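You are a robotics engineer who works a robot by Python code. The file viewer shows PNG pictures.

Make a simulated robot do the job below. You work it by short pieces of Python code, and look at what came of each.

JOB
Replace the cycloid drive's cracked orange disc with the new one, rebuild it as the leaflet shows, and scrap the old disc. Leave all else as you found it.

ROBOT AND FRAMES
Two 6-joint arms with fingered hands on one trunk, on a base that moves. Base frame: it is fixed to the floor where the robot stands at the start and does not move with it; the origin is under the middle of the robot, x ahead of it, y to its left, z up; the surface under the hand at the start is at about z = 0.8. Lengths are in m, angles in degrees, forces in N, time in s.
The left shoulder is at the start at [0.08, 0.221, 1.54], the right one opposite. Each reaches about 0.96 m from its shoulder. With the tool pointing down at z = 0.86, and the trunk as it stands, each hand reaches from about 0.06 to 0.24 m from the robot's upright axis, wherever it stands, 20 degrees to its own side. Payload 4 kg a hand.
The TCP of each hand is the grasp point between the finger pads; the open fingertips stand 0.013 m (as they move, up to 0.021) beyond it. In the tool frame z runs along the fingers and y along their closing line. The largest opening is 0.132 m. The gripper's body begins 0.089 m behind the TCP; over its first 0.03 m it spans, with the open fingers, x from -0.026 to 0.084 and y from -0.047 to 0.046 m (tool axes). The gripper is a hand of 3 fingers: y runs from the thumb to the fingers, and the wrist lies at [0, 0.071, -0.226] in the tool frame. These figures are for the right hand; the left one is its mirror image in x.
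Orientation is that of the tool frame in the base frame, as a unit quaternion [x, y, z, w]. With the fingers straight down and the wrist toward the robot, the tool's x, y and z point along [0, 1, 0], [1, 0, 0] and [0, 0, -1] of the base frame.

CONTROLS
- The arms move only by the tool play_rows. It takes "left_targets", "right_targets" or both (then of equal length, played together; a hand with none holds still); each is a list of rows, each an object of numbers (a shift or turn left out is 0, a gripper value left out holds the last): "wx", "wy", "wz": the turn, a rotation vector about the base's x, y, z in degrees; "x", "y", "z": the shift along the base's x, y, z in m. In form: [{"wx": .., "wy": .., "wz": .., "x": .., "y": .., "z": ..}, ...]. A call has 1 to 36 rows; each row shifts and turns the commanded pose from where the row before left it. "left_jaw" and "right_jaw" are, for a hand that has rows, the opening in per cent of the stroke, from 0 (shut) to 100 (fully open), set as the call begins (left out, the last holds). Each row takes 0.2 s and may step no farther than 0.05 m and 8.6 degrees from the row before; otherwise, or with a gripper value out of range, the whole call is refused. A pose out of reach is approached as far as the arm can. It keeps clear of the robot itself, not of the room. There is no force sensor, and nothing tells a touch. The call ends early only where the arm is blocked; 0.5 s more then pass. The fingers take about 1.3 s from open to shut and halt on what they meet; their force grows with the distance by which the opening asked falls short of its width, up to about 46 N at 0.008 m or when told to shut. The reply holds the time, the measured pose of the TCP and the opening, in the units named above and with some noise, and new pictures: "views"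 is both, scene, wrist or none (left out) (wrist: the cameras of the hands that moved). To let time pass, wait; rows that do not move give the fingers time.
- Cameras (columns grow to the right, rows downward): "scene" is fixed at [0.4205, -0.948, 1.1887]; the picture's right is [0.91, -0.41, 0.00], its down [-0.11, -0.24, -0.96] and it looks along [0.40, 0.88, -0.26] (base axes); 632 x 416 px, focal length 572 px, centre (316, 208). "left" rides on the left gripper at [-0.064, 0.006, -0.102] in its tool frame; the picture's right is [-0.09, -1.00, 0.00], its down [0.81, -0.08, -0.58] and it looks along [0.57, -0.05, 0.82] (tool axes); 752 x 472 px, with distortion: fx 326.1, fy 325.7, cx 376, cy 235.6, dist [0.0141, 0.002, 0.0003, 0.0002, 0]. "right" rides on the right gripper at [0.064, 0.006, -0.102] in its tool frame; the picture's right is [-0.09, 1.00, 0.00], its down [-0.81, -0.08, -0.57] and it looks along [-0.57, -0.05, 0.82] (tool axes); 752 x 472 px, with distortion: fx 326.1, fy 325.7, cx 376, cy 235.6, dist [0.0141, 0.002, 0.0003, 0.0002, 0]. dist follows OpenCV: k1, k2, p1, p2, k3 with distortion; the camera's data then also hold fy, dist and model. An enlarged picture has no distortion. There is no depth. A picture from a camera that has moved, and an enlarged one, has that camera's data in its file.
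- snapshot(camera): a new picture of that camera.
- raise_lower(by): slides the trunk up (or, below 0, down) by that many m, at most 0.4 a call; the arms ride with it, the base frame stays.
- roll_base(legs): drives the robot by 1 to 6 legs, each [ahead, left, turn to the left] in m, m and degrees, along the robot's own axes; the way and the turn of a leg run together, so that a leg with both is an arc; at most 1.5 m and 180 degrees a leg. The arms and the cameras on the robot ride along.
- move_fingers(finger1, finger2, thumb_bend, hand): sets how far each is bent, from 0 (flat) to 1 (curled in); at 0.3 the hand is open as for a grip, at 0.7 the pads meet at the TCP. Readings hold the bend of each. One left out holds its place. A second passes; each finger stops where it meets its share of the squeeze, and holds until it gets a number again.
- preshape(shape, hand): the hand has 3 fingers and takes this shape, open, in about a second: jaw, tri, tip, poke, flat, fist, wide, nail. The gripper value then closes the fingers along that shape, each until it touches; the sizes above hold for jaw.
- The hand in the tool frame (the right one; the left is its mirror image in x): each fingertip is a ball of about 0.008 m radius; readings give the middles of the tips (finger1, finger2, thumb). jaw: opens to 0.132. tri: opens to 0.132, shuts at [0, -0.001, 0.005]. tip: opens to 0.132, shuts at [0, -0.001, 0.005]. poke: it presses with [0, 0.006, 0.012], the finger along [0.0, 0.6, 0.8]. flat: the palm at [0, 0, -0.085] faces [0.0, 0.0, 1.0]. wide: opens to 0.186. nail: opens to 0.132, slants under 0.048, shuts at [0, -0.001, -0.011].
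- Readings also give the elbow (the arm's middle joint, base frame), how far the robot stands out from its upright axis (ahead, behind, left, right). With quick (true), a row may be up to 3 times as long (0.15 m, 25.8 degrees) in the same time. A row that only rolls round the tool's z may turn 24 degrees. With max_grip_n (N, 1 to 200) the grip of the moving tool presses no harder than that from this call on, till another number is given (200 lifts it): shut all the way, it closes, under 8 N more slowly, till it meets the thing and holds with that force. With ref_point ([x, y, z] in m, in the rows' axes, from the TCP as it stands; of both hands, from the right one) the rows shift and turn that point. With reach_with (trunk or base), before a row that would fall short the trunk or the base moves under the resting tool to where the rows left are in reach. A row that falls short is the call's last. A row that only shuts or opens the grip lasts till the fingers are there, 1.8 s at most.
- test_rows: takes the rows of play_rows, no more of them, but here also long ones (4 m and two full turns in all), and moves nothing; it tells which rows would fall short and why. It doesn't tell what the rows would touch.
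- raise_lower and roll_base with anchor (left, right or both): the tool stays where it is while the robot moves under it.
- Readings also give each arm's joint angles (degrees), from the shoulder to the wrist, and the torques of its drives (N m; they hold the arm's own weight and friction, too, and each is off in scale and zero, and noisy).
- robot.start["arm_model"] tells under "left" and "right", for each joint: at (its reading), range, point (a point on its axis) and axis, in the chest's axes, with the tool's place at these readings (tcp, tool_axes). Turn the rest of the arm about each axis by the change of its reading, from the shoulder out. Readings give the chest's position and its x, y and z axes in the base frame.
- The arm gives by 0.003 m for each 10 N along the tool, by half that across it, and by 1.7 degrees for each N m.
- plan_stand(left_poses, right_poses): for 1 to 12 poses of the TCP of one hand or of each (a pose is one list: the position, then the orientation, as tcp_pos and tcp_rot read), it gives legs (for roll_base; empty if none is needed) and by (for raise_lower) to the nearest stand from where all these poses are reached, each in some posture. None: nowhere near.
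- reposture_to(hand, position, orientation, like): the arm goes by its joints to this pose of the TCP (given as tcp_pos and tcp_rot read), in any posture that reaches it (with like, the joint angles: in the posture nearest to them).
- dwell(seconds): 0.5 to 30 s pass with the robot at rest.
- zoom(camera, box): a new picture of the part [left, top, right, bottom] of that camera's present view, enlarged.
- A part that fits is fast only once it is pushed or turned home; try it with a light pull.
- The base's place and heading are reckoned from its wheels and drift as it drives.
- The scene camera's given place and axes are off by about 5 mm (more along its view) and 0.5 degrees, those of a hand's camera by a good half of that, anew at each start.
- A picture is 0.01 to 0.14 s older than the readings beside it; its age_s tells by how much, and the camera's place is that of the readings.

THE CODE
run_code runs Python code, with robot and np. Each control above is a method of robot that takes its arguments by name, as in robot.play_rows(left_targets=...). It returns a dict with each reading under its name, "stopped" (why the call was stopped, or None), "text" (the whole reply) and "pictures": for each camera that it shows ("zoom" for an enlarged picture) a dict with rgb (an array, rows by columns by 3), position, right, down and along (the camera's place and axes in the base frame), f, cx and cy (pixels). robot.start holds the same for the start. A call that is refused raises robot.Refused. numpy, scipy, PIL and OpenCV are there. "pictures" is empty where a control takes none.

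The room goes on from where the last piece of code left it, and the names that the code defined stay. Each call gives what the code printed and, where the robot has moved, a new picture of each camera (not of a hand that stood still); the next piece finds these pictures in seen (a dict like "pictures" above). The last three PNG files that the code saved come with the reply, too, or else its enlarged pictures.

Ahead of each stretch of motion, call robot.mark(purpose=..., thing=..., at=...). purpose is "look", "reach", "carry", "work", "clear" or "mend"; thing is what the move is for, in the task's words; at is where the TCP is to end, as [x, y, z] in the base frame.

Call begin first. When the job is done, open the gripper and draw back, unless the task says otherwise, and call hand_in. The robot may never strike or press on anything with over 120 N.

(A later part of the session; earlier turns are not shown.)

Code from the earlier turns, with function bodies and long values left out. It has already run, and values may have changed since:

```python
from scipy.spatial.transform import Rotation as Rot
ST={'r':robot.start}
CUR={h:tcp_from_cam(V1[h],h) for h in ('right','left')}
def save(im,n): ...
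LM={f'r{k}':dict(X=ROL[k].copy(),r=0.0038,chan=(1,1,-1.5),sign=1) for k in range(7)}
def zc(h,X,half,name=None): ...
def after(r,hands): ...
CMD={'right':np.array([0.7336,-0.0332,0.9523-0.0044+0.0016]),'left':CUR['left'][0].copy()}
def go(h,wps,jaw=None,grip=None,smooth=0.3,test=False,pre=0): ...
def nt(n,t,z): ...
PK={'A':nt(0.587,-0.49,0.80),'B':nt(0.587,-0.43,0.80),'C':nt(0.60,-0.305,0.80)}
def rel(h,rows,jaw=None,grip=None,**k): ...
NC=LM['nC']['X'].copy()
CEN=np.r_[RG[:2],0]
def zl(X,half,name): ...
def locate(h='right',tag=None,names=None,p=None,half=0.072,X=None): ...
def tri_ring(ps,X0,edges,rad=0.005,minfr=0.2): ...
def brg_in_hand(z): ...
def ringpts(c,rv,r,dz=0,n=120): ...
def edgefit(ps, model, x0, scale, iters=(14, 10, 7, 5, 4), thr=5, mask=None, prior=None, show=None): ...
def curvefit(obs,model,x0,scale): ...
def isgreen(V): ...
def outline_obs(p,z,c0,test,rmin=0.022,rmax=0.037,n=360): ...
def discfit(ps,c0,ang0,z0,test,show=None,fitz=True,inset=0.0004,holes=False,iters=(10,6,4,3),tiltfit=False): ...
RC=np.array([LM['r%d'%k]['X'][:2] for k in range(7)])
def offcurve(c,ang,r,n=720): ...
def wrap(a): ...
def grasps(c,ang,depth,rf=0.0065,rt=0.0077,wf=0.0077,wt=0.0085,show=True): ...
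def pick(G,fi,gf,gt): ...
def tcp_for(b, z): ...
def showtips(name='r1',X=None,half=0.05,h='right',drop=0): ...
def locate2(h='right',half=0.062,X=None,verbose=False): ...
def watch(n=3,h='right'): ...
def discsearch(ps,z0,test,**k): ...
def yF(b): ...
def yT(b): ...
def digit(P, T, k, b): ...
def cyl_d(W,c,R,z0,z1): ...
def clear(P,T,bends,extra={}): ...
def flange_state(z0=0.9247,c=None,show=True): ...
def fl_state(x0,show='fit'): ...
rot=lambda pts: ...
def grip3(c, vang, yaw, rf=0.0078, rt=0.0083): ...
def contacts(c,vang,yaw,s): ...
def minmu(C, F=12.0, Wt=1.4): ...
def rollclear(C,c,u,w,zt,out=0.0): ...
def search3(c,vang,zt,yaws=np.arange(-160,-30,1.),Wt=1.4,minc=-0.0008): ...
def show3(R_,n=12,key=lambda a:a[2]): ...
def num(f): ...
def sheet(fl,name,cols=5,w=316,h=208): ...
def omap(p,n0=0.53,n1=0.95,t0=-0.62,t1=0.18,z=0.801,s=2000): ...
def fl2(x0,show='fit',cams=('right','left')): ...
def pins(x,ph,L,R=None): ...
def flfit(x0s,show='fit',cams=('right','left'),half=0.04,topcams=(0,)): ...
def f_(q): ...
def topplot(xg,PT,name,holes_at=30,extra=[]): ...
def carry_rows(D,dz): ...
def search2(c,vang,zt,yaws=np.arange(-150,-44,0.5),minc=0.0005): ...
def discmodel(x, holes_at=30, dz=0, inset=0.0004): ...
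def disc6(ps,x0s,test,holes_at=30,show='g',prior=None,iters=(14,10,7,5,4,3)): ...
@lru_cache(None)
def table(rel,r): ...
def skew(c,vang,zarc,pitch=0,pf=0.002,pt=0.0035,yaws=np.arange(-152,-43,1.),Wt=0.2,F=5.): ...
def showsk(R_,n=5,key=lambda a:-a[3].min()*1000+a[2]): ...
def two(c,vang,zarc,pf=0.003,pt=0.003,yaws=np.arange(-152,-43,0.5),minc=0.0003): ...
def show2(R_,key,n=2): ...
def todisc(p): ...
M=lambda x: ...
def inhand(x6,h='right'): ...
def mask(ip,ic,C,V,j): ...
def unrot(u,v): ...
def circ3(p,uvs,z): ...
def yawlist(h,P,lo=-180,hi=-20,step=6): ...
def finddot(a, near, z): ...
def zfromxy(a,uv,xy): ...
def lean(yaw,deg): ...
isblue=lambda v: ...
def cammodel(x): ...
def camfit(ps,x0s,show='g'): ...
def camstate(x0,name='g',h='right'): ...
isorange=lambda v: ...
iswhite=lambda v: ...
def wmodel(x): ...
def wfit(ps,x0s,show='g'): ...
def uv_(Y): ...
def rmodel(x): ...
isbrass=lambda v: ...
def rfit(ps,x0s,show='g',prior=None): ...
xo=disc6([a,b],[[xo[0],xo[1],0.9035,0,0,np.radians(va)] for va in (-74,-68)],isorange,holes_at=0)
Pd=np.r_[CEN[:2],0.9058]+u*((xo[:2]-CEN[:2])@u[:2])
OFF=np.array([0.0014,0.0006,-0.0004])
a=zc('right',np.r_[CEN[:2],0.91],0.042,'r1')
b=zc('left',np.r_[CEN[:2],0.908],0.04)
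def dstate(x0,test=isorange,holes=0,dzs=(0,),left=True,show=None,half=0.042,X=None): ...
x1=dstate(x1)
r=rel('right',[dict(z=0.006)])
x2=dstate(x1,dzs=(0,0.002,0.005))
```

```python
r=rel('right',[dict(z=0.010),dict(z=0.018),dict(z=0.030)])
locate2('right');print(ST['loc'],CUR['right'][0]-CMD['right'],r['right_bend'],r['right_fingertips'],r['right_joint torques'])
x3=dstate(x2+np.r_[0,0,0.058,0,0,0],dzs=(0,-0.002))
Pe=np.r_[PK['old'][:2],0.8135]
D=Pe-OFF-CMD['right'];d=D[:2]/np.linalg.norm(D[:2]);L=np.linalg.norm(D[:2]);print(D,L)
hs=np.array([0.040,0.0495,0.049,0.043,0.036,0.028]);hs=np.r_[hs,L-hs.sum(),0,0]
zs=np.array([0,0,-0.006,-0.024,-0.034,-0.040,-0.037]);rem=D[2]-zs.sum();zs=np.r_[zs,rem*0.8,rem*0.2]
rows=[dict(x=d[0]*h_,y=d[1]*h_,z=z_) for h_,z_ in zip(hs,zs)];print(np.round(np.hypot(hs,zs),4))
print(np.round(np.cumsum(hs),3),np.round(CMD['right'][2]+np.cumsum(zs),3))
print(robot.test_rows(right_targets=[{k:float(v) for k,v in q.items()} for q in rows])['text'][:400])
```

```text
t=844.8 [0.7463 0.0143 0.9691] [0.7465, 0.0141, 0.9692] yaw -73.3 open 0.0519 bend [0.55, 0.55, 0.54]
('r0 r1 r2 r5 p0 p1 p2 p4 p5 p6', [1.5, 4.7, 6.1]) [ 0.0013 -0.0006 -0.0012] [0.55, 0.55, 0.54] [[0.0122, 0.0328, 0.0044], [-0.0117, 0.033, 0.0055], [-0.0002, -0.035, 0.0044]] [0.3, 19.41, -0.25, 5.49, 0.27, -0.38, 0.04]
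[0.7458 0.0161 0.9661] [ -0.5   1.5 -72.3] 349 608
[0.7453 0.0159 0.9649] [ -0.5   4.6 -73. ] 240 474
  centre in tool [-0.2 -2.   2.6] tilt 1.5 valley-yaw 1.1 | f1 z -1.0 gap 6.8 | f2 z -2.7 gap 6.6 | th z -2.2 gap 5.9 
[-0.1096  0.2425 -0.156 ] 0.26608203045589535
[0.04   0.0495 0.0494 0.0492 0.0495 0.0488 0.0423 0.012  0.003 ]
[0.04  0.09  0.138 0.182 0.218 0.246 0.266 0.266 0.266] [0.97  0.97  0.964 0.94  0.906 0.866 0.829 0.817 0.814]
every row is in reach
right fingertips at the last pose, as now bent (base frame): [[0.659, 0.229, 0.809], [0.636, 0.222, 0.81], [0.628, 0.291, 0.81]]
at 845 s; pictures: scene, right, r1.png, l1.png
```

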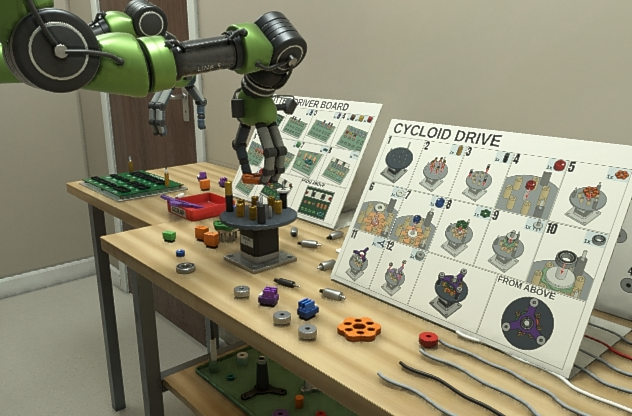

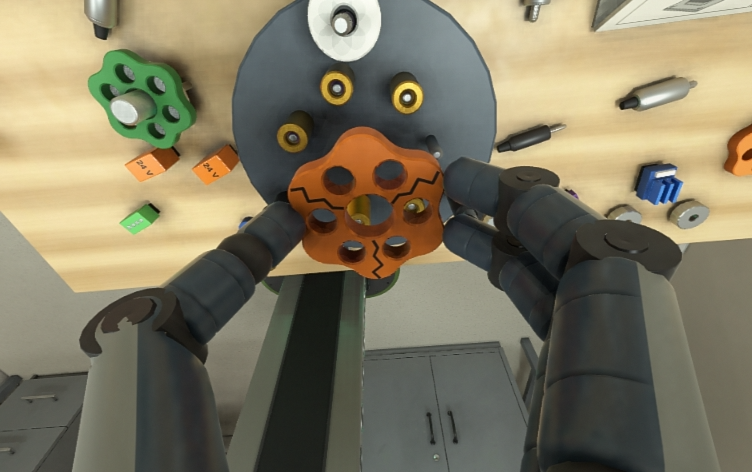

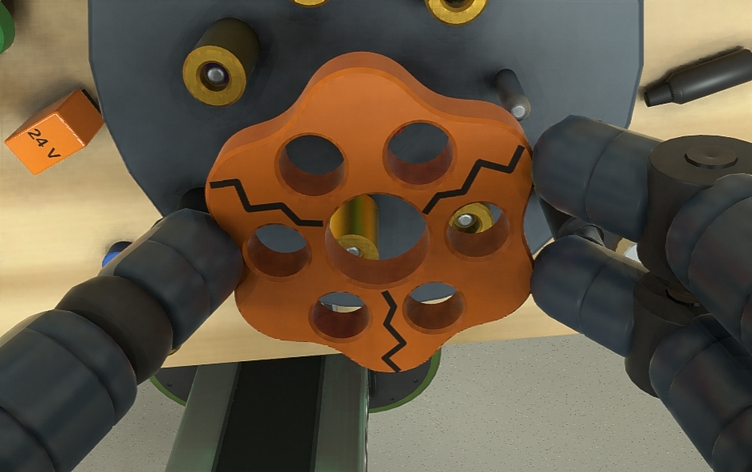

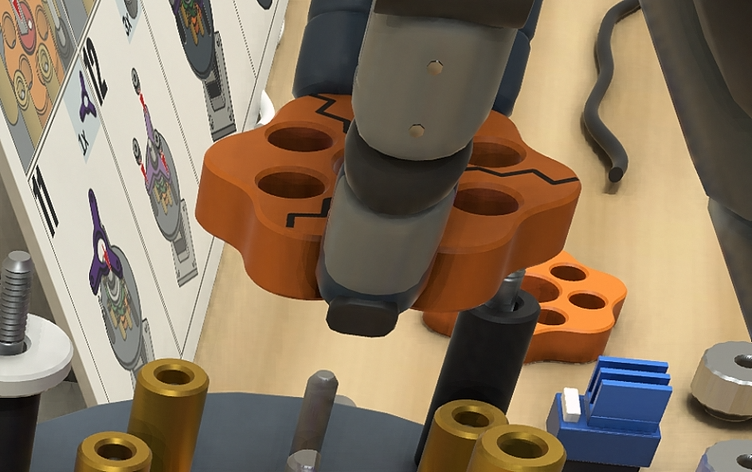

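```python
rows[0]['z']=0.003;rows[2]['z']-=0.0005;rows[6]['z']-=0.0025
r=rel('right',rows)
print(r['right_bend'],r['right_fingertips'],r['right_joint torques'])
x4=dstate(x3+np.r_[D,0,0,0],left=False)
```

```text
t=847.2 [0.6358 0.2606 0.8137] [0.6368, 0.2591, 0.8142] yaw -73.4 open 0.052 bend [0.55, 0.55, 0.54]
[0.55, 0.55, 0.54] [[0.0122, 0.0328, 0.0044], [-0.0117, 0.033, 0.0055], [-0.0002, -0.035, 0.0044]] [1.39, 19.64, -0.75, 4.4, -0.05, -0.32, 0.0]
[0.6352 0.2628 0.8113] [ -0.1  -0.3 -72.4] 219 405
  centre in tool [ 0.  -2.2  2.3] tilt 0.3 valley-yaw 1.0 | f1 z -1.8 gap 7.0 | f2 z -2.7 gap 6.8 | th z -2.4 gap 5.7
at 847 s; pictures: scene, right, r1.png
```

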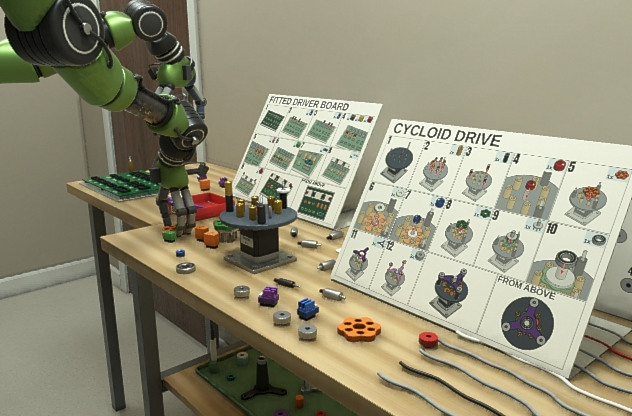

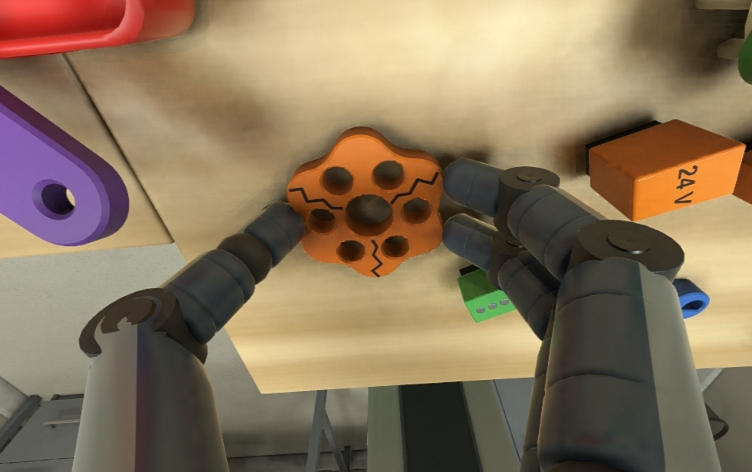

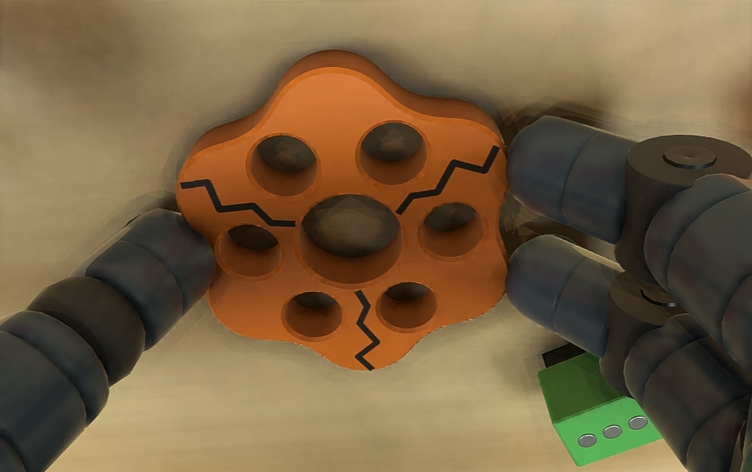

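```python
PK['old']=x4[:3].copy();PK['old_va']=np.degrees(x4[5]);PK['old_cmd']=CMD['right'].copy()
robot.mark(purpose='clear',thing='cracked orange disc',at=(CMD['right']+[0,0,0.04]).tolist())
r=rel('right',[{},dict(z=0.008),dict(z=0.03)],jaw=0.059)
Y=-68;u=uv_(Y);w_=np.array([-u[1],u[0],0])
Pr=np.r_[LM['sC']['X'][:2],0.953]-0.0017*u
OFF=np.array([0.0010,0.0005,-0.0005])
robot.mark(purpose='reach',thing='brass roller',at=Pr.tolist())
c0=CMD['right']
r=go('right',[(c0+[0.012,-0.04,0.06],None,0.22),(np.r_[0.685,0.115,0.982],lean(Y,1.5),0.22),(Pr-OFF+[0,0,0.027],None,0.15),(Pr-OFF+[0,0,0.016],None,0.05)],jaw=0.013,grip=20,smooth=0.25)
locate2('right');print(ST['loc'],CUR['right'][0]-Pr,r['right_bend'],r['right_fingertips'],r['right_joint torques'])
W,a=showtips('r1',np.r_[NC[:2],0.953],0.03);print(W,np.linalg.norm(W[:,:2]-NC[:2],axis=1))
locate2('left');b=zc('left',np.r_[NC[:2],0.945],0.03)
xr=rfit([a,b],[[NC[0],NC[1],0.953,0,0]]);print(np.linalg.norm(W[:,:2]-xr[:2],axis=1))
```

```text
t=849.1 [0.6369 0.258  0.8513] [0.637, 0.2592, 0.8519] yaw -73.3 open 0.0588 bend [0.53, 0.52, 0.52]
  t=851.3 [0.7045 0.0611 0.9706] [0.7051, 0.0607, 0.9699] yaw -68.0 open 0.0121 bend [0.66, 0.66, 0.66]
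('r0 r1 r2 r3 r5 sA p0 p1 p2 p3 p5 p6', [1.7, 2.0, 2.0]) [0.0019 0.0006 0.0174] [0.66, 0.66, 0.66] [[0.0112, 0.0141, 0.0056], [-0.0121, 0.0145, 0.0058], [-0.0004, -0.0154, 0.0045]] [0.0, 16.82, -0.48, 5.15, 0.11, -0.07, -0.04]
[[0.7197 0.0524 0.9651]
 [0.6983 0.0433 0.965 ]
 [0.6979 0.0754 0.9655]] [0.0181 0.0165 0.0171]
[0.7029 0.0597 0.9522] [-0.1  0.6] 220 322
[0.0183 0.0171 0.0165]
at 851 s; pictures: scene, right, r1.png, g.png
```

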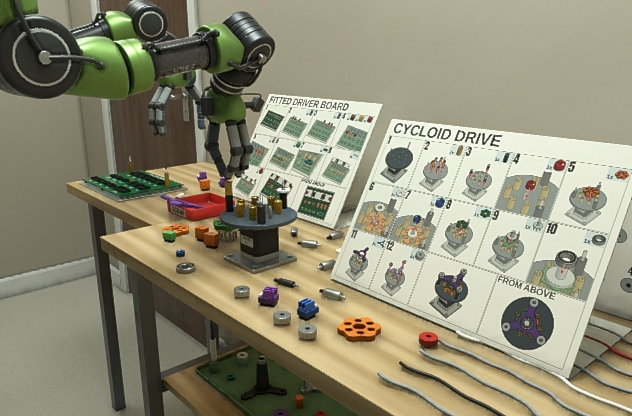

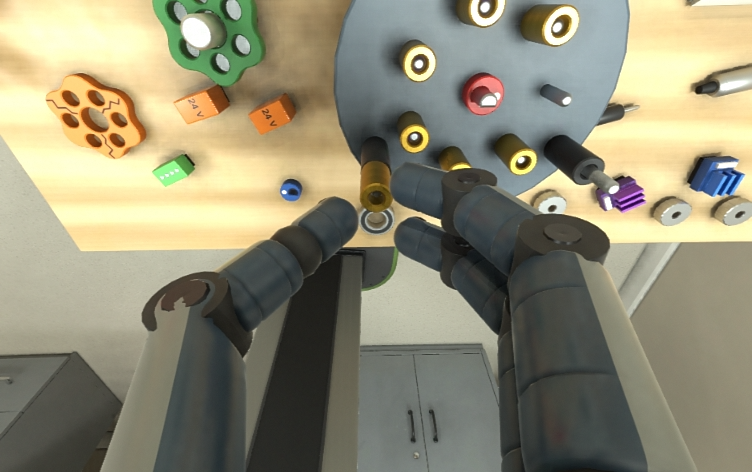

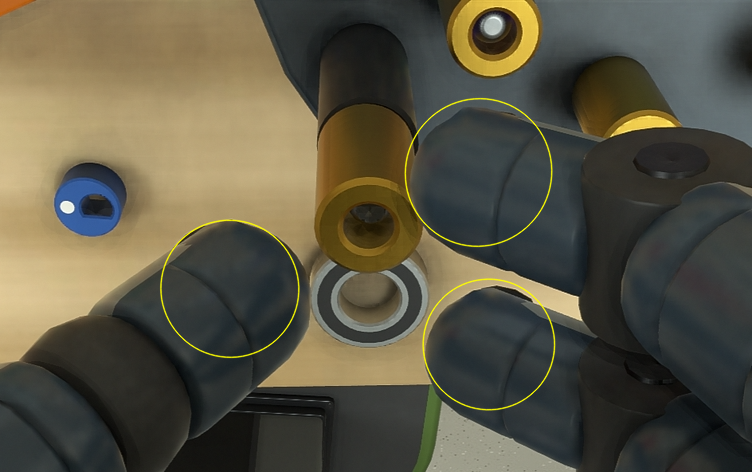

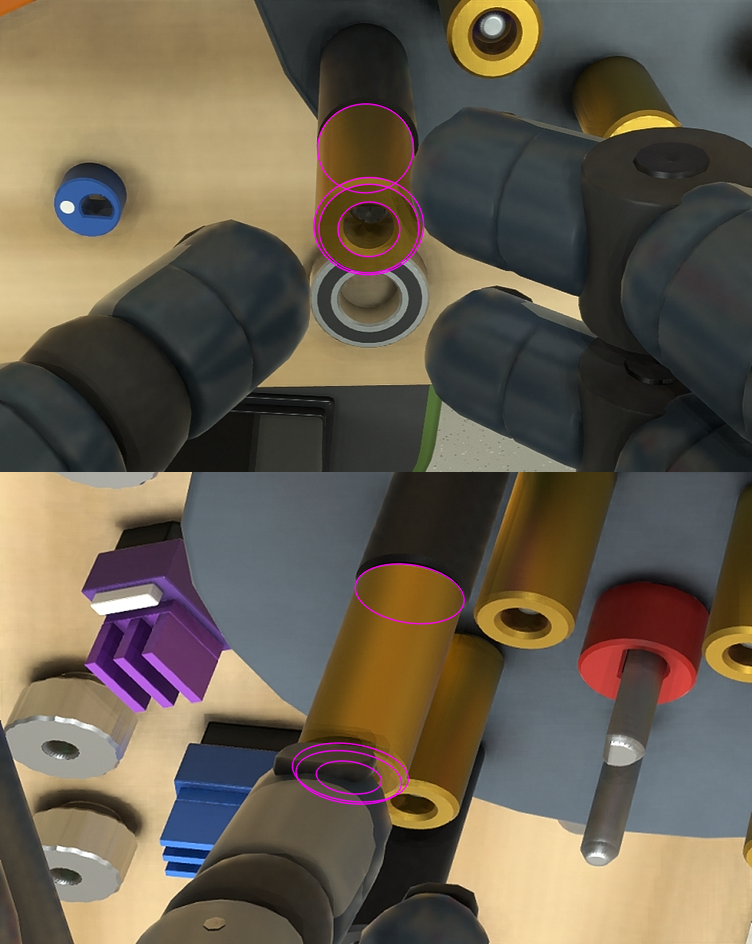

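```python
d=-0.0009*w_-0.0004*u
r=rel('right',[dict(x=d[0],y=d[1],z=-0.004),dict(z=-0.009),dict(z=-0.0046)])
locate2('right');P0,T0=CUR['right'];print(ST['loc'],'roller in tool',T0.T@(xr[:3]-P0),r['right_fingertips'])
r=robot.move_fingers(finger1=0.70,finger2=0.70,thumb_bend=0.678,hand='right');after(r,['right'])
locate2('right');print(ST['loc'],r['right_bend'],r['right_fingertips'],r['right_joint torques'])
W,a=showtips('r1',np.r_[NC[:2],0.95],0.025);print(W,np.linalg.norm(W[:,:2]-xr[:2],axis=1))
```

```text
t=852.4 [0.7031 0.061  0.9519] [0.7032, 0.0596, 0.9524] yaw -68.0 open 0.0121 bend [0.66, 0.66, 0.66]
('r0 r2 r3 r5 sA p0 p2 p3 p5 p6', [1.6, 1.9, 3.0]) roller in tool [ 0.0004  0.0017 -0.    ] [[0.0112, 0.0141, 0.0056], [-0.0121, 0.0145, 0.0058], [-0.0004, -0.0154, 0.0045]]
  t=853.7 [0.7031 0.0607 0.9522] [0.7033, 0.0593, 0.9528] yaw -68.0 open 0.0093 bend [0.7, 0.7, 0.68]
('r0 r2 r3 r5 sA p0 p2 p3 p5 p6', [1.5, 2.0, 2.0]) [0.7, 0.7, 0.68] [[0.0124, 0.008, 0.0052], [-0.0121, 0.0088, 0.0055], [-0.0004, -0.0131, 0.0051]] [-0.77, 16.5, -0.23, 5.24, 0.34, -0.5, 0.14]
[[0.7166 0.058  0.9474]
 [0.6942 0.048  0.9472]
 [0.6968 0.0727 0.947 ]] [0.0138 0.0146 0.0144]
at 854 s; pictures: scene, right, r1.png
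```

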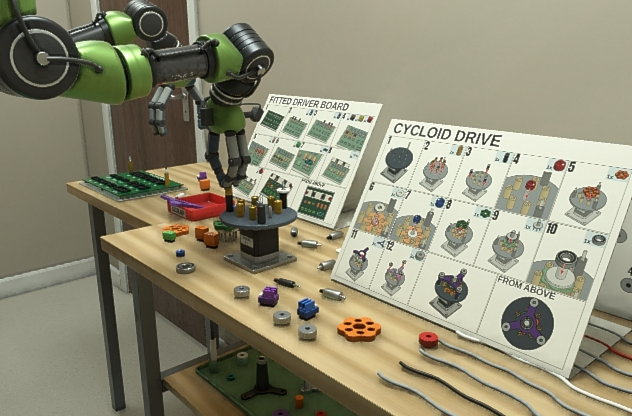

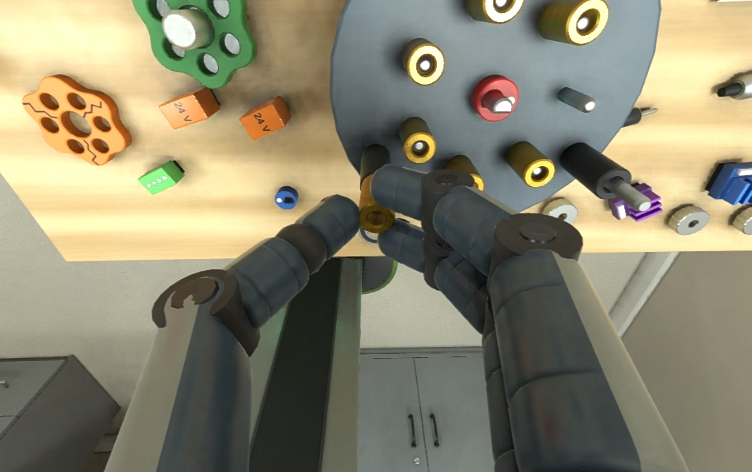

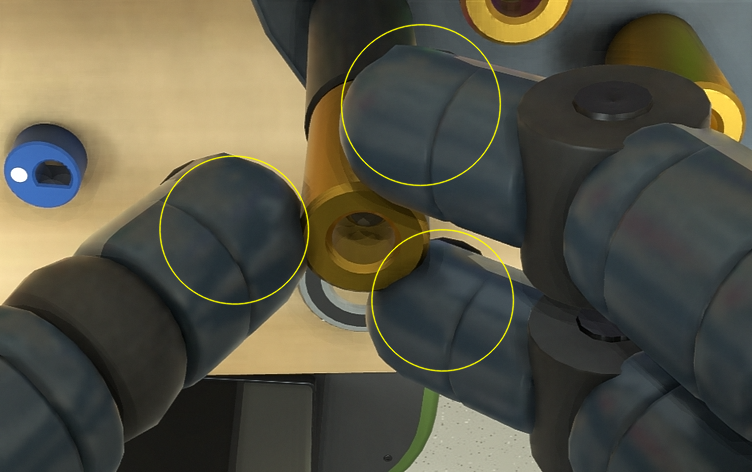

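```python
robot.mark(purpose='carry',thing='brass roller',at=[float(RC[6][0]),float(RC[6][1]),0.919])
r=rel('right',[dict(z=0.012)])
locate2('right');a=zc('right',np.r_[NC[:2],0.96],0.028);locate2('left');b=zc('left',np.r_[NC[:2],0.955],0.03)
xr1=rfit([a,b],[[xr[0],xr[1],z,0,0] for z in (0.9522,0.958,0.9635)],show='g0')
hold=xr1[:3]-CUR['right'][0];print(hold,r['right_fingertips'])
assert xr1[2]>0.962
PIN6=LM['p6']['X'];print(PIN6)
Pt=np.r_[PIN6[:2],0.9155+0.003+0.0248]-hold
c0=CMD['right'];OFF=np.array([0.0010,0.0003,-0.0005]);e=Pt-OFF
r=go('right',[(c0+[0,0,0.014],None,0.1),(np.r_[c0[:2]+0.75*(e[:2]-c0[:2]),0.975],None,0.16),(e+[0,0,0.018],None,0.12),(e,None,0.08)],smooth=0.2)
locate2('right');print(ST['loc'],CUR['right'][0]-Pt,r['right_bend'],r['right_fingertips'],r['right_joint torques'])
a=zc('right',np.r_[PIN6[:2],0.93],0.028,'r1')
locate2('left');print(ST['loc']);b=zc('left',np.r_[PIN6[:2],0.925],0.028)
xr=rfit([a,b],[[PIN6[0],PIN6[1],z,0,0] for z in (0.942,0.9435)])
R_=Rot.from_rotvec([xr[3],xr[4],0]).as_matrix();bot=xr[:3]+R_@[0,0,-0.025];print('bottom',bot,bot[:2]-PIN6[:2])
```

```text
t=854.6 [0.6998 0.0617 0.9629] [0.7012, 0.061, 0.9635] yaw -67.9 open 0.0099 bend [0.7, 0.71, 0.66]
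[0.7015 0.0605 0.9627] [-4. -3.] 92 168
[0.7025 0.0596 0.9585] [-0.3  1.2] 60 129
[ 0.0008 -0.0013 -0.0009] [[0.0128, 0.0078, 0.0056], [-0.012, 0.0064, 0.0051], [-0.0002, -0.0145, 0.0034]]
[ 0.7562 -0.0158  0.9155]
  t=856.4 [ 0.7553 -0.0155  0.9436] [0.7562, -0.0158, 0.9447] yaw -67.9 open 0.0097 bend [0.7, 0.7, 0.67]
('r0 r1 r2 r3 p0 p1 p2', [1.2, 1.4, 1.7]) [ 0.0001 -0.0005  0.    ] [0.7, 0.7, 0.67] [[0.0119, 0.0079, 0.0048], [-0.0122, 0.0083, 0.0063], [-0.0006, -0.0137, 0.0043]] [0.38, 18.56, -0.49, 5.35, 0.14, -0.2, -0.08]
('r0 r1 r2 r3 r5', [0.7, 0.9, 1.3])
[ 0.7569 -0.008   0.9446] [-12.6   7.7] 12 15
[0.7562 0.0071 0.9219] [114.6 -28.6] 12 28
bottom [ 0.7536 -0.0134  0.9204] [-0.0026  0.0024]
at 856 s; pictures: scene, right, g0.png, r1.png, g.png
```

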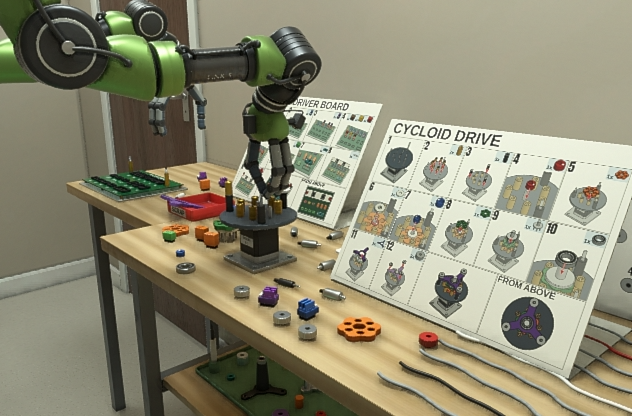

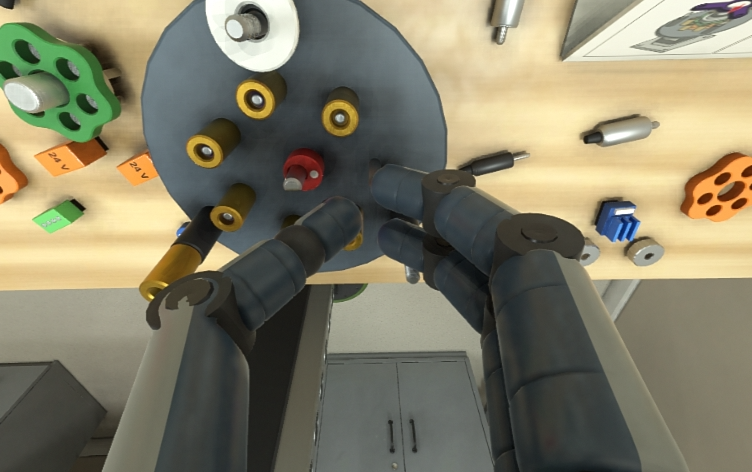

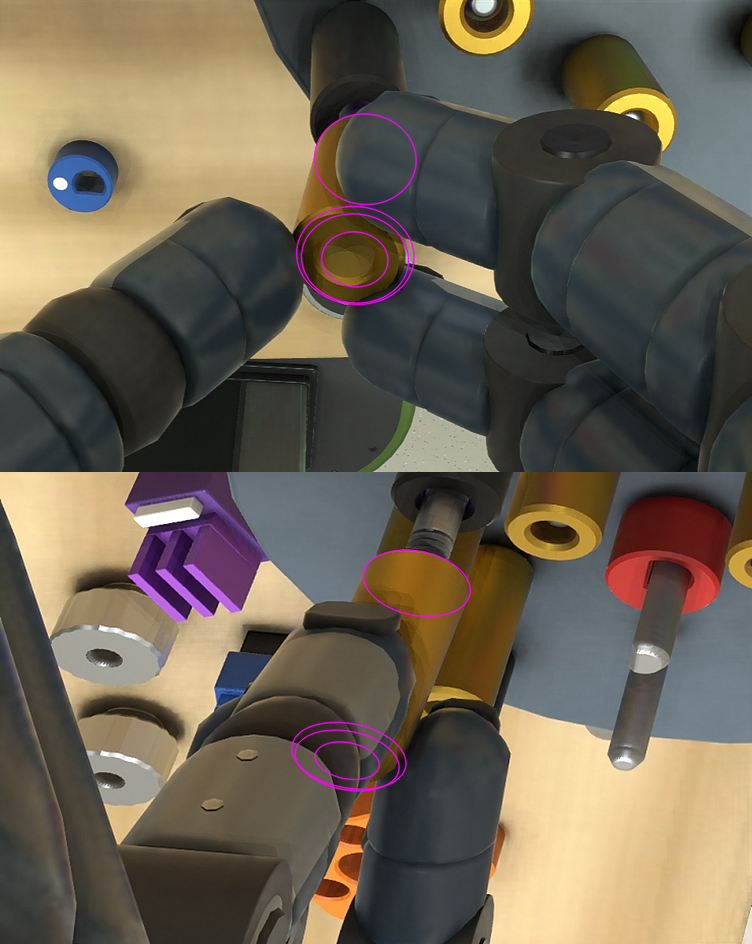

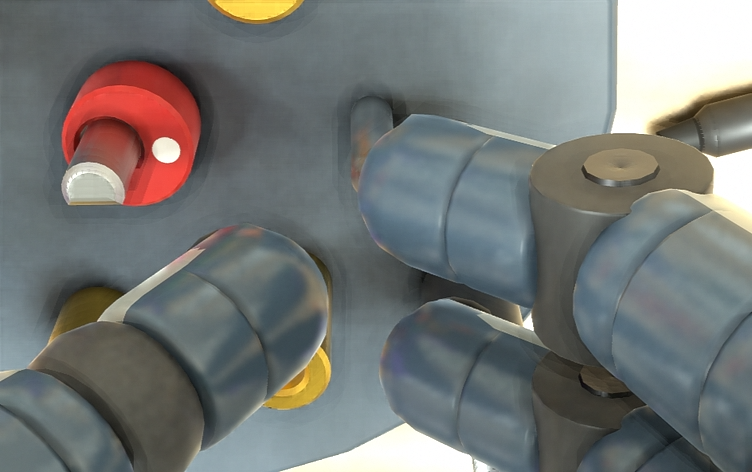

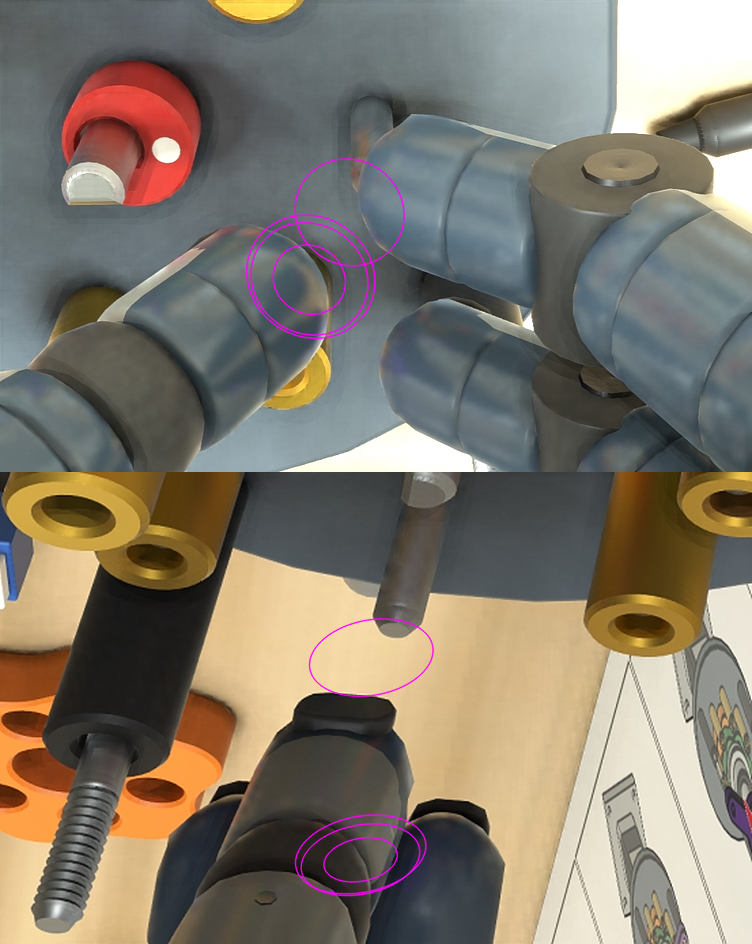

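```python
robot.mark(purpose='mend',thing='brass roller (grip anew)',at=Pr.tolist())
OFF=np.array([0.0018,0.0006,0.0])
Pr=np.r_[0.7029,0.0597,0.951]-0.0017*u
c0=CMD['right']
r=go('right',[(c0+[-0.004,0.006,0.03],None,0.14),(Pr-OFF+[0,0,0.026],None,0.16),(Pr-OFF+[0,0,0.018],None,0.04)],jaw=0.014,smooth=0.25)
locate2('right');print(ST['loc'],CUR['right'][0]-Pr,r['right_bend'],r['right_fingertips'],r['right_joint torques'])
W,a=showtips('r1',np.r_[NC[:2],0.953],0.03)
locate2('left');b=zc('left',np.r_[NC[:2],0.945],0.03)
xr=rfit([a,b],[[NC[0],NC[1],0.9525,0,0]]);print(W,np.linalg.norm(W[:,:2]-xr[:2],axis=1),(W-xr[:3])@w_,(W-xr[:3])@u)
```

```text
t=858.2 [0.7032 0.0616 0.9678] [0.7043, 0.0602, 0.9681] yaw -68.0 open 0.0139 bend [0.66, 0.66, 0.65]
('r0 r1 r2 r3 r5 sA p0 p1 p2 p3 p5 p6', [1.8, 1.9, 1.9]) [0.0004 0.0004 0.0174] [0.66, 0.66, 0.65] [[0.0116, 0.0154, 0.0049], [-0.0119, 0.0153, 0.0062], [-0.0004, -0.0156, 0.0046]] [1.1, 16.67, -0.45, 5.19, 0.28, -0.05, -0.06]
[0.7032 0.0595 0.9524] [-0.2  0.7] 206 319
[[0.7193 0.0517 0.9638]
 [0.6975 0.0429 0.9627]
 [0.6965 0.0759 0.9634]] [0.0179 0.0175 0.0177] [ 0.012  -0.0115 -0.    ] [ 0.0133  0.0132 -0.0177]
at 858 s; pictures: scene, right, r1.png, g.png
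```

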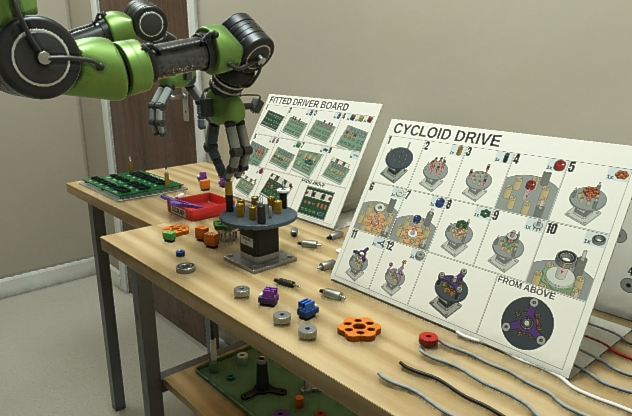

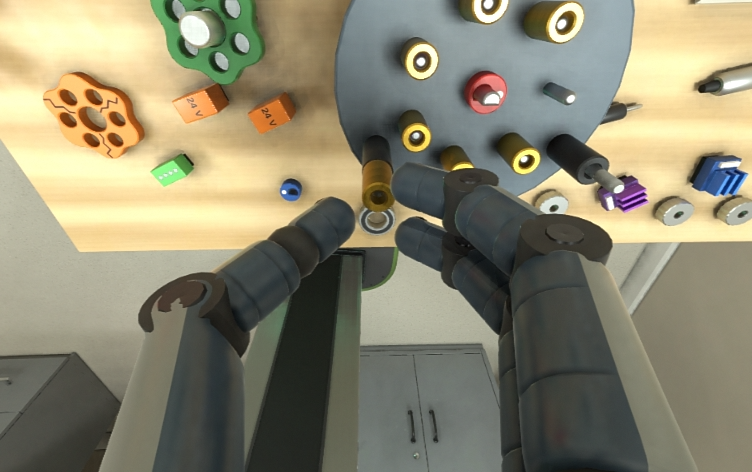

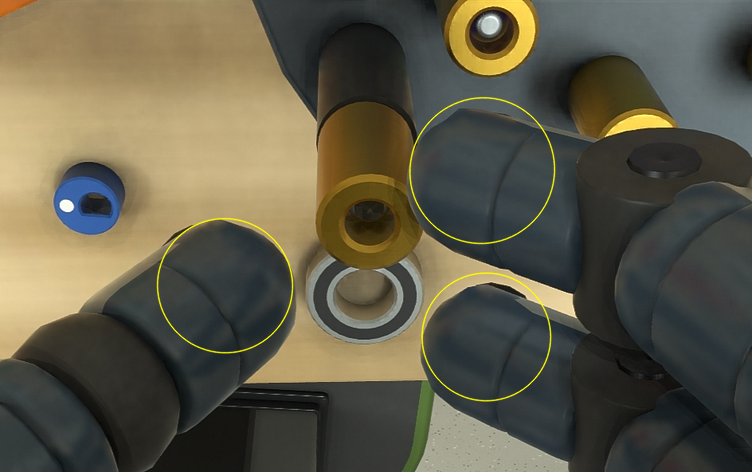

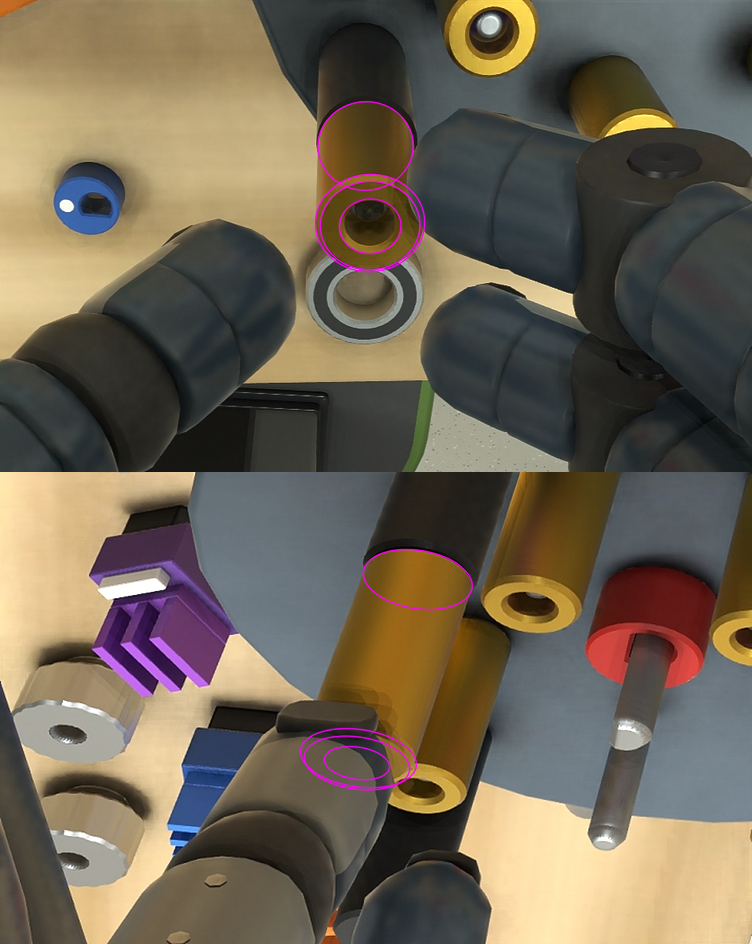

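```python
d=-0.0002*w_
r=rel('right',[dict(x=d[0],y=d[1],z=-0.005),dict(z=-0.009),dict(z=-0.004)])
r=robot.move_fingers(finger1=0.70,finger2=0.70,thumb_bend=0.68,hand='right');after(r,['right'])
locate2('right');P0,T0=CUR['right'];print(ST['loc'],'roller in tool',T0.T@(xr[:3]-P0),r['right_fingertips'],r['right_joint torques'])
robot.mark(purpose='carry',thing='brass roller',at=[float(RC[6][0]),float(RC[6][1]),0.917])
r=rel('right',[dict(x=0.0012,y=-0.0004,z=0.005),dict(z=0.009),dict(z=0.009)])
locate2('right');print(CUR['right'][0]-P0);a=zc('right',np.r_[NC[:2],0.967],0.028,'r1');locate2('left');b=zc('left',np.r_[NC[:2],0.96],0.03)
xr1=rfit([a,b],[[xr[0],xr[1],z,0,0] for z in (0.9522,0.972,0.975)])
hold=xr1[:3]-CUR['right'][0];print(hold,r['right_fingertips'])
```

```text
t=859.2 [0.7029 0.0613 0.9508] [0.7016, 0.06, 0.9514] yaw -67.9 open 0.0139 bend [0.66, 0.66, 0.65]
  t=860.5 [0.703  0.0611 0.9504] [0.7018, 0.0598, 0.951] yaw -68.0 open 0.0079 bend [0.71, 0.71, 0.68]
('r0 r2 r3 r5 sA p0 p2 p3 p5 p6', [1.3, 2.1, 2.3]) roller in tool [ 0.0005  0.0021 -0.0016] [[0.0114, 0.0073, 0.0045], [-0.012, 0.0068, 0.004], [0.0002, -0.0131, 0.0036]] [-0.61, 16.22, -0.57, 5.33, 0.44, -0.38, 0.06]
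  t=861.5 [0.7026 0.0612 0.9731] [0.7028, 0.0588, 0.9745] yaw -67.9 open 0.0079 bend [0.71, 0.71, 0.68]
[0.001 0.    0.023]
[0.7029 0.0602 0.9753] [-3.1 -1.4] 125 196
[0.7035 0.0598 0.9523] [-0.3  0.1] 74 141
[-0.0001 -0.001   0.0015] [[0.0122, 0.0079, 0.0041], [-0.012, 0.0068, 0.004], [0.0002, -0.0131, 0.0036]]
at 862 s; pictures: scene, right, r1.png, g.png
```

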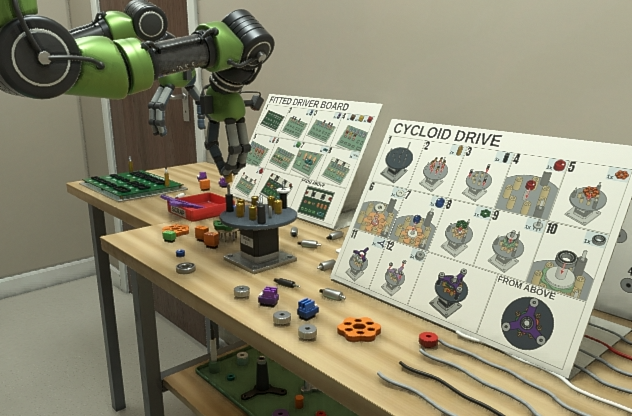

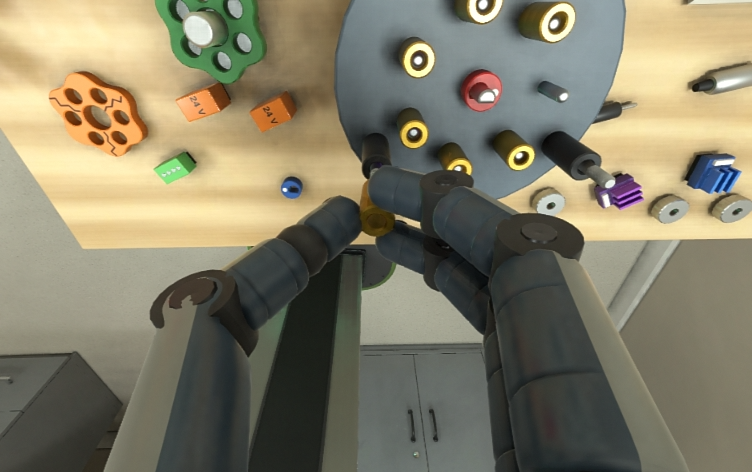

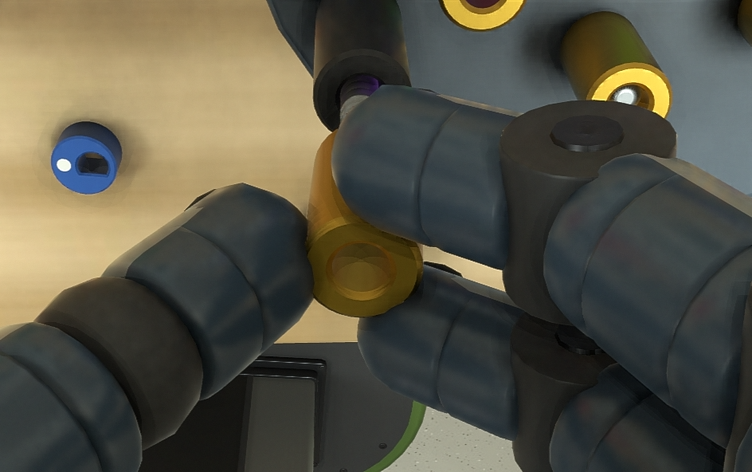

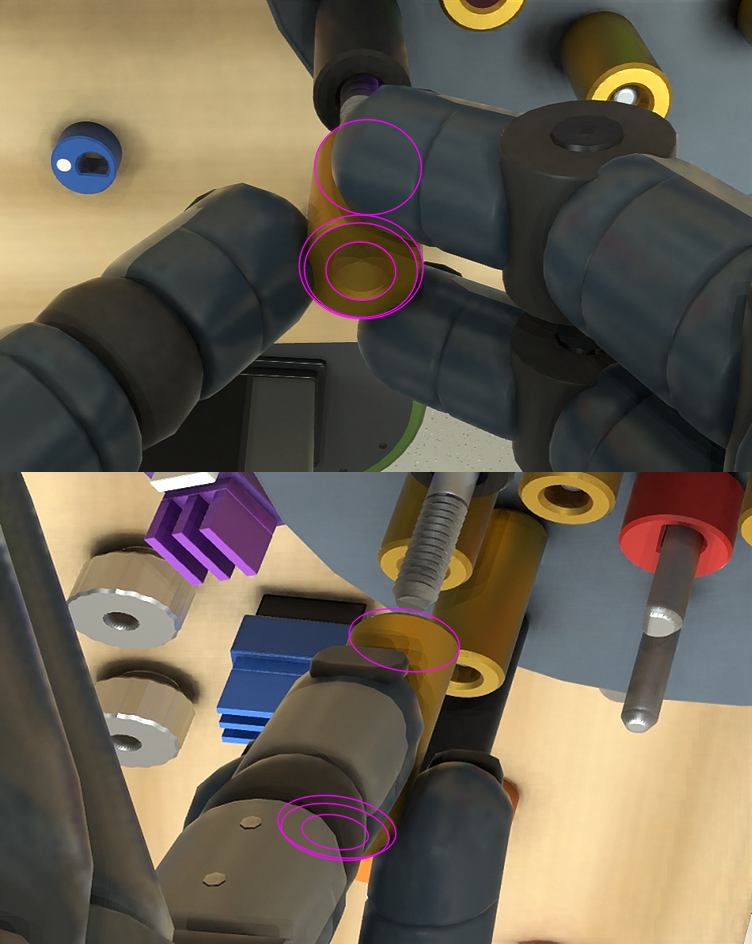

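```python
hold=np.array([0.0003,-0.0016,0.0017])
Pt=np.r_[PIN6[:2],0.9155+0.003+0.0246]-hold
c0=CMD['right'];OFF=np.array([0.0011,0.0,-0.0004]);e=Pt-OFF
r=go('right',[(np.r_[c0[:2]+0.4*(e[:2]-c0[:2]),0.975],None,0.16),(e+[0,0,0.016],None,0.14),(e,None,0.07)],smooth=0.2)
locate2('right');print(ST['loc'],CUR['right'][0]-Pt,r['right_bend'],r['right_fingertips'],r['right_joint torques'])
a=zc('right',np.r_[PIN6[:2],0.93],0.025,'r1')
locate2('left');print(ST['loc']);b=zc('left',np.r_[PIN6[:2],0.925],0.028)
xr=rfit([a,b],[[PIN6[0],PIN6[1],z,rx,0] for z in (0.942,0.9435) for rx in (-0.04,0,0.04)])
R_=Rot.from_rotvec([xr[3],xr[4],0]).as_matrix();bot=xr[:3]+R_@[0,0,-0.025];print('bottom',bot,bot[:2]-PIN6[:2])
```

```text
t=863.2 [ 0.7576 -0.0135  0.9416] [0.758, -0.0141, 0.9433] yaw -67.9 open 0.0079 bend [0.71, 0.71, 0.68]
('r0 r1 r2 r3 p0 p1 p2', [1.3, 1.6, 1.9]) [0.0019 0.0006 0.0009] [0.71, 0.71, 0.68] [[0.0122, 0.0079, 0.0041], [-0.012, 0.0068, 0.004], [0.0002, -0.0131, 0.0036]] [-0.2, 19.61, -0.8, 5.18, 0.17, -0.28, -0.07]
('r0 r1 r2 r3 r4 r5', [0.8, 0.9, 1.3])
[ 0.7562 -0.0152  0.9414] [-1.5 -0.4] 103 167
[ 0.7562 -0.0149  0.9416] [-6.6 -1.1] 98 175
bottom [ 0.7563 -0.0159  0.9164] [ 0.0001 -0.0001]
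at 863 s; pictures: scene, right, r1.png, g.png
```

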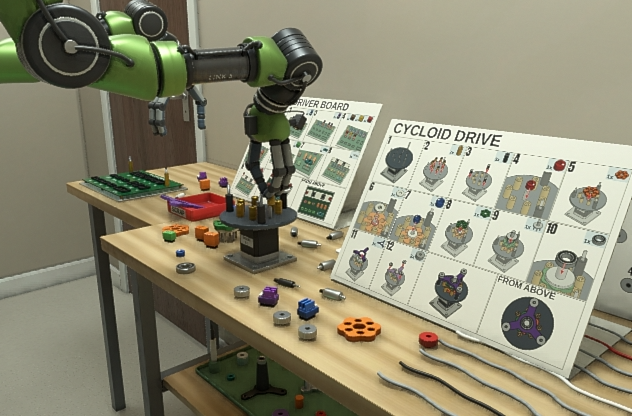

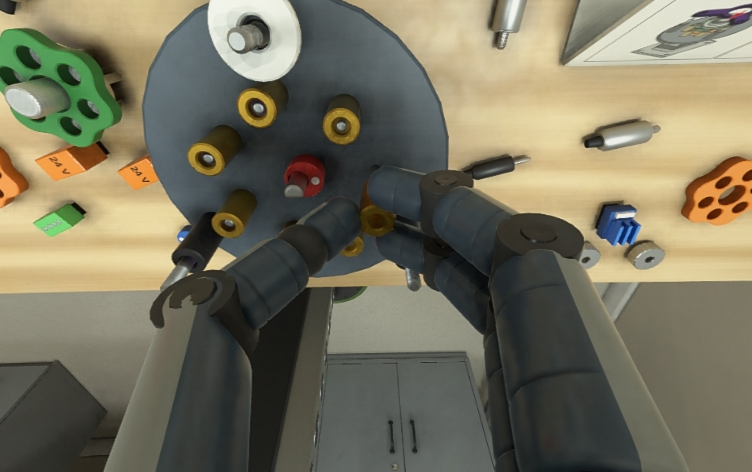

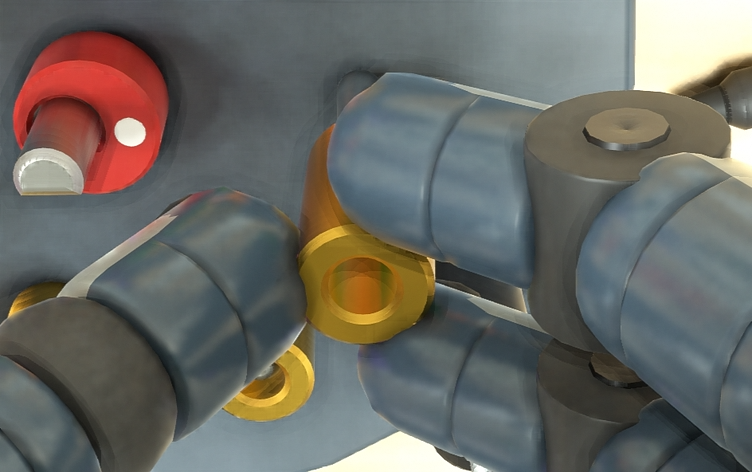

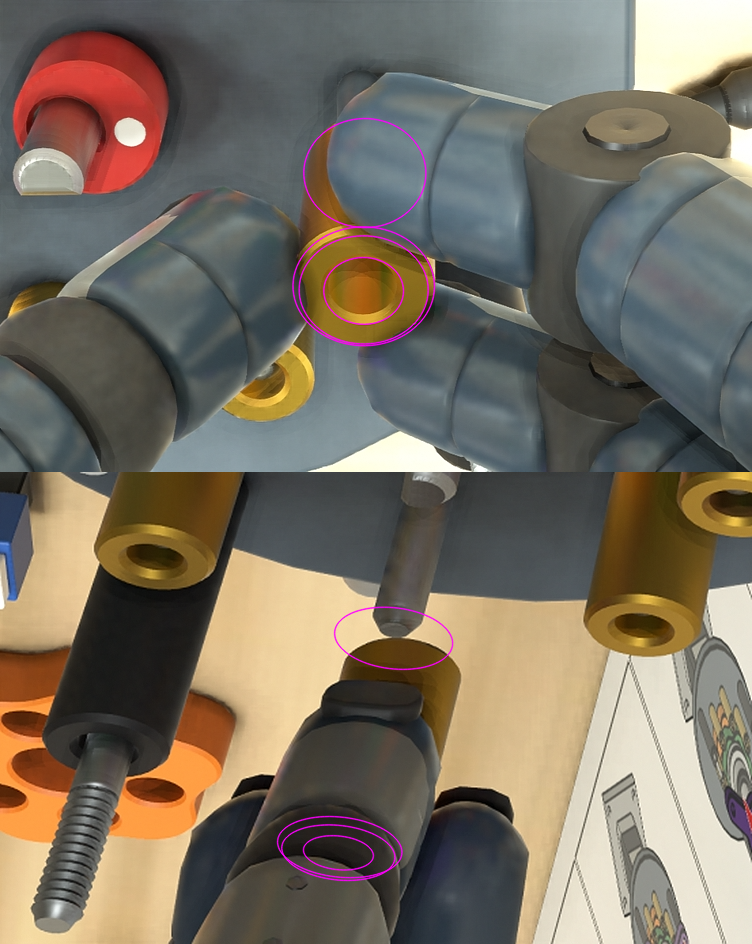

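```python
xr=rfit([a,b],[[PIN6[0]+dx,PIN6[1],z,rx,0] for z in (0.945,0.946) for rx in (-0.03,0.03) for dx in (0.001,0.002)])
R_=Rot.from_rotvec([xr[3],xr[4],0]).as_matrix();bot=xr[:3]+R_@[0,0,-0.025];print('bottom',bot,bot[:2]-PIN6[:2],xr[:2]-PIN6[:2])
```

```text
[ 0.7583 -0.0145  0.9446] [-3.3 -0.5] 119 185
[ 0.7581 -0.0151  0.9439] [-6.4 -2. ] 95 165
bottom [ 0.7585 -0.0159  0.9196] [ 0.0023 -0.0001] [0.0021 0.0013]
at 863 s; pictures: g.png
```

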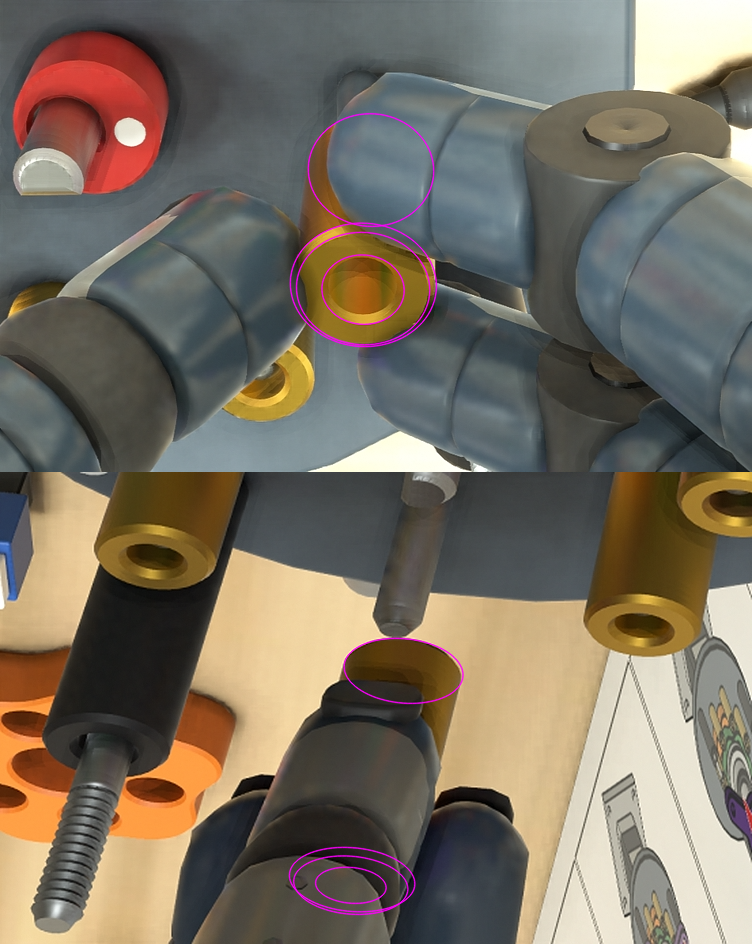

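```python
r=rel('right',[dict(x=-0.0021,y=-0.0006,z=-0.0005),dict(z=-0.003),dict(z=-0.005),dict(y=-0.0004,z=-0.008),dict(y=-0.0002,z=-0.0075)])
locate2('right');print(ST['loc'],CUR['right'][0],r['right_bend'],r['right_fingertips'],r['right_joint torques'])
a=zc('right',np.r_[PIN6[:2],0.915],0.025,'r1')
b=zl(np.r_[PIN6[:2],0.905],0.035,'l1')
```

```text
t=864.7 [ 0.7553 -0.0143  0.9179] [0.7564, -0.0156, 0.9189] yaw -68.0 open 0.0076 bend [0.71, 0.71, 0.68]
('r0 r1 r2 r3 r5 p0 p1', [1.7, 2.0, 3.1]) [ 0.7553 -0.0148  0.9194] [0.71, 0.71, 0.68] [[0.0122, 0.0079, 0.0041], [-0.012, 0.0068, 0.004], [0.0002, -0.0131, 0.0036]] [0.16, 16.09, -0.39, 4.37, 0.06, -1.05, 0.26]
at 865 s; pictures: scene, right, r1.png, l1.png
```

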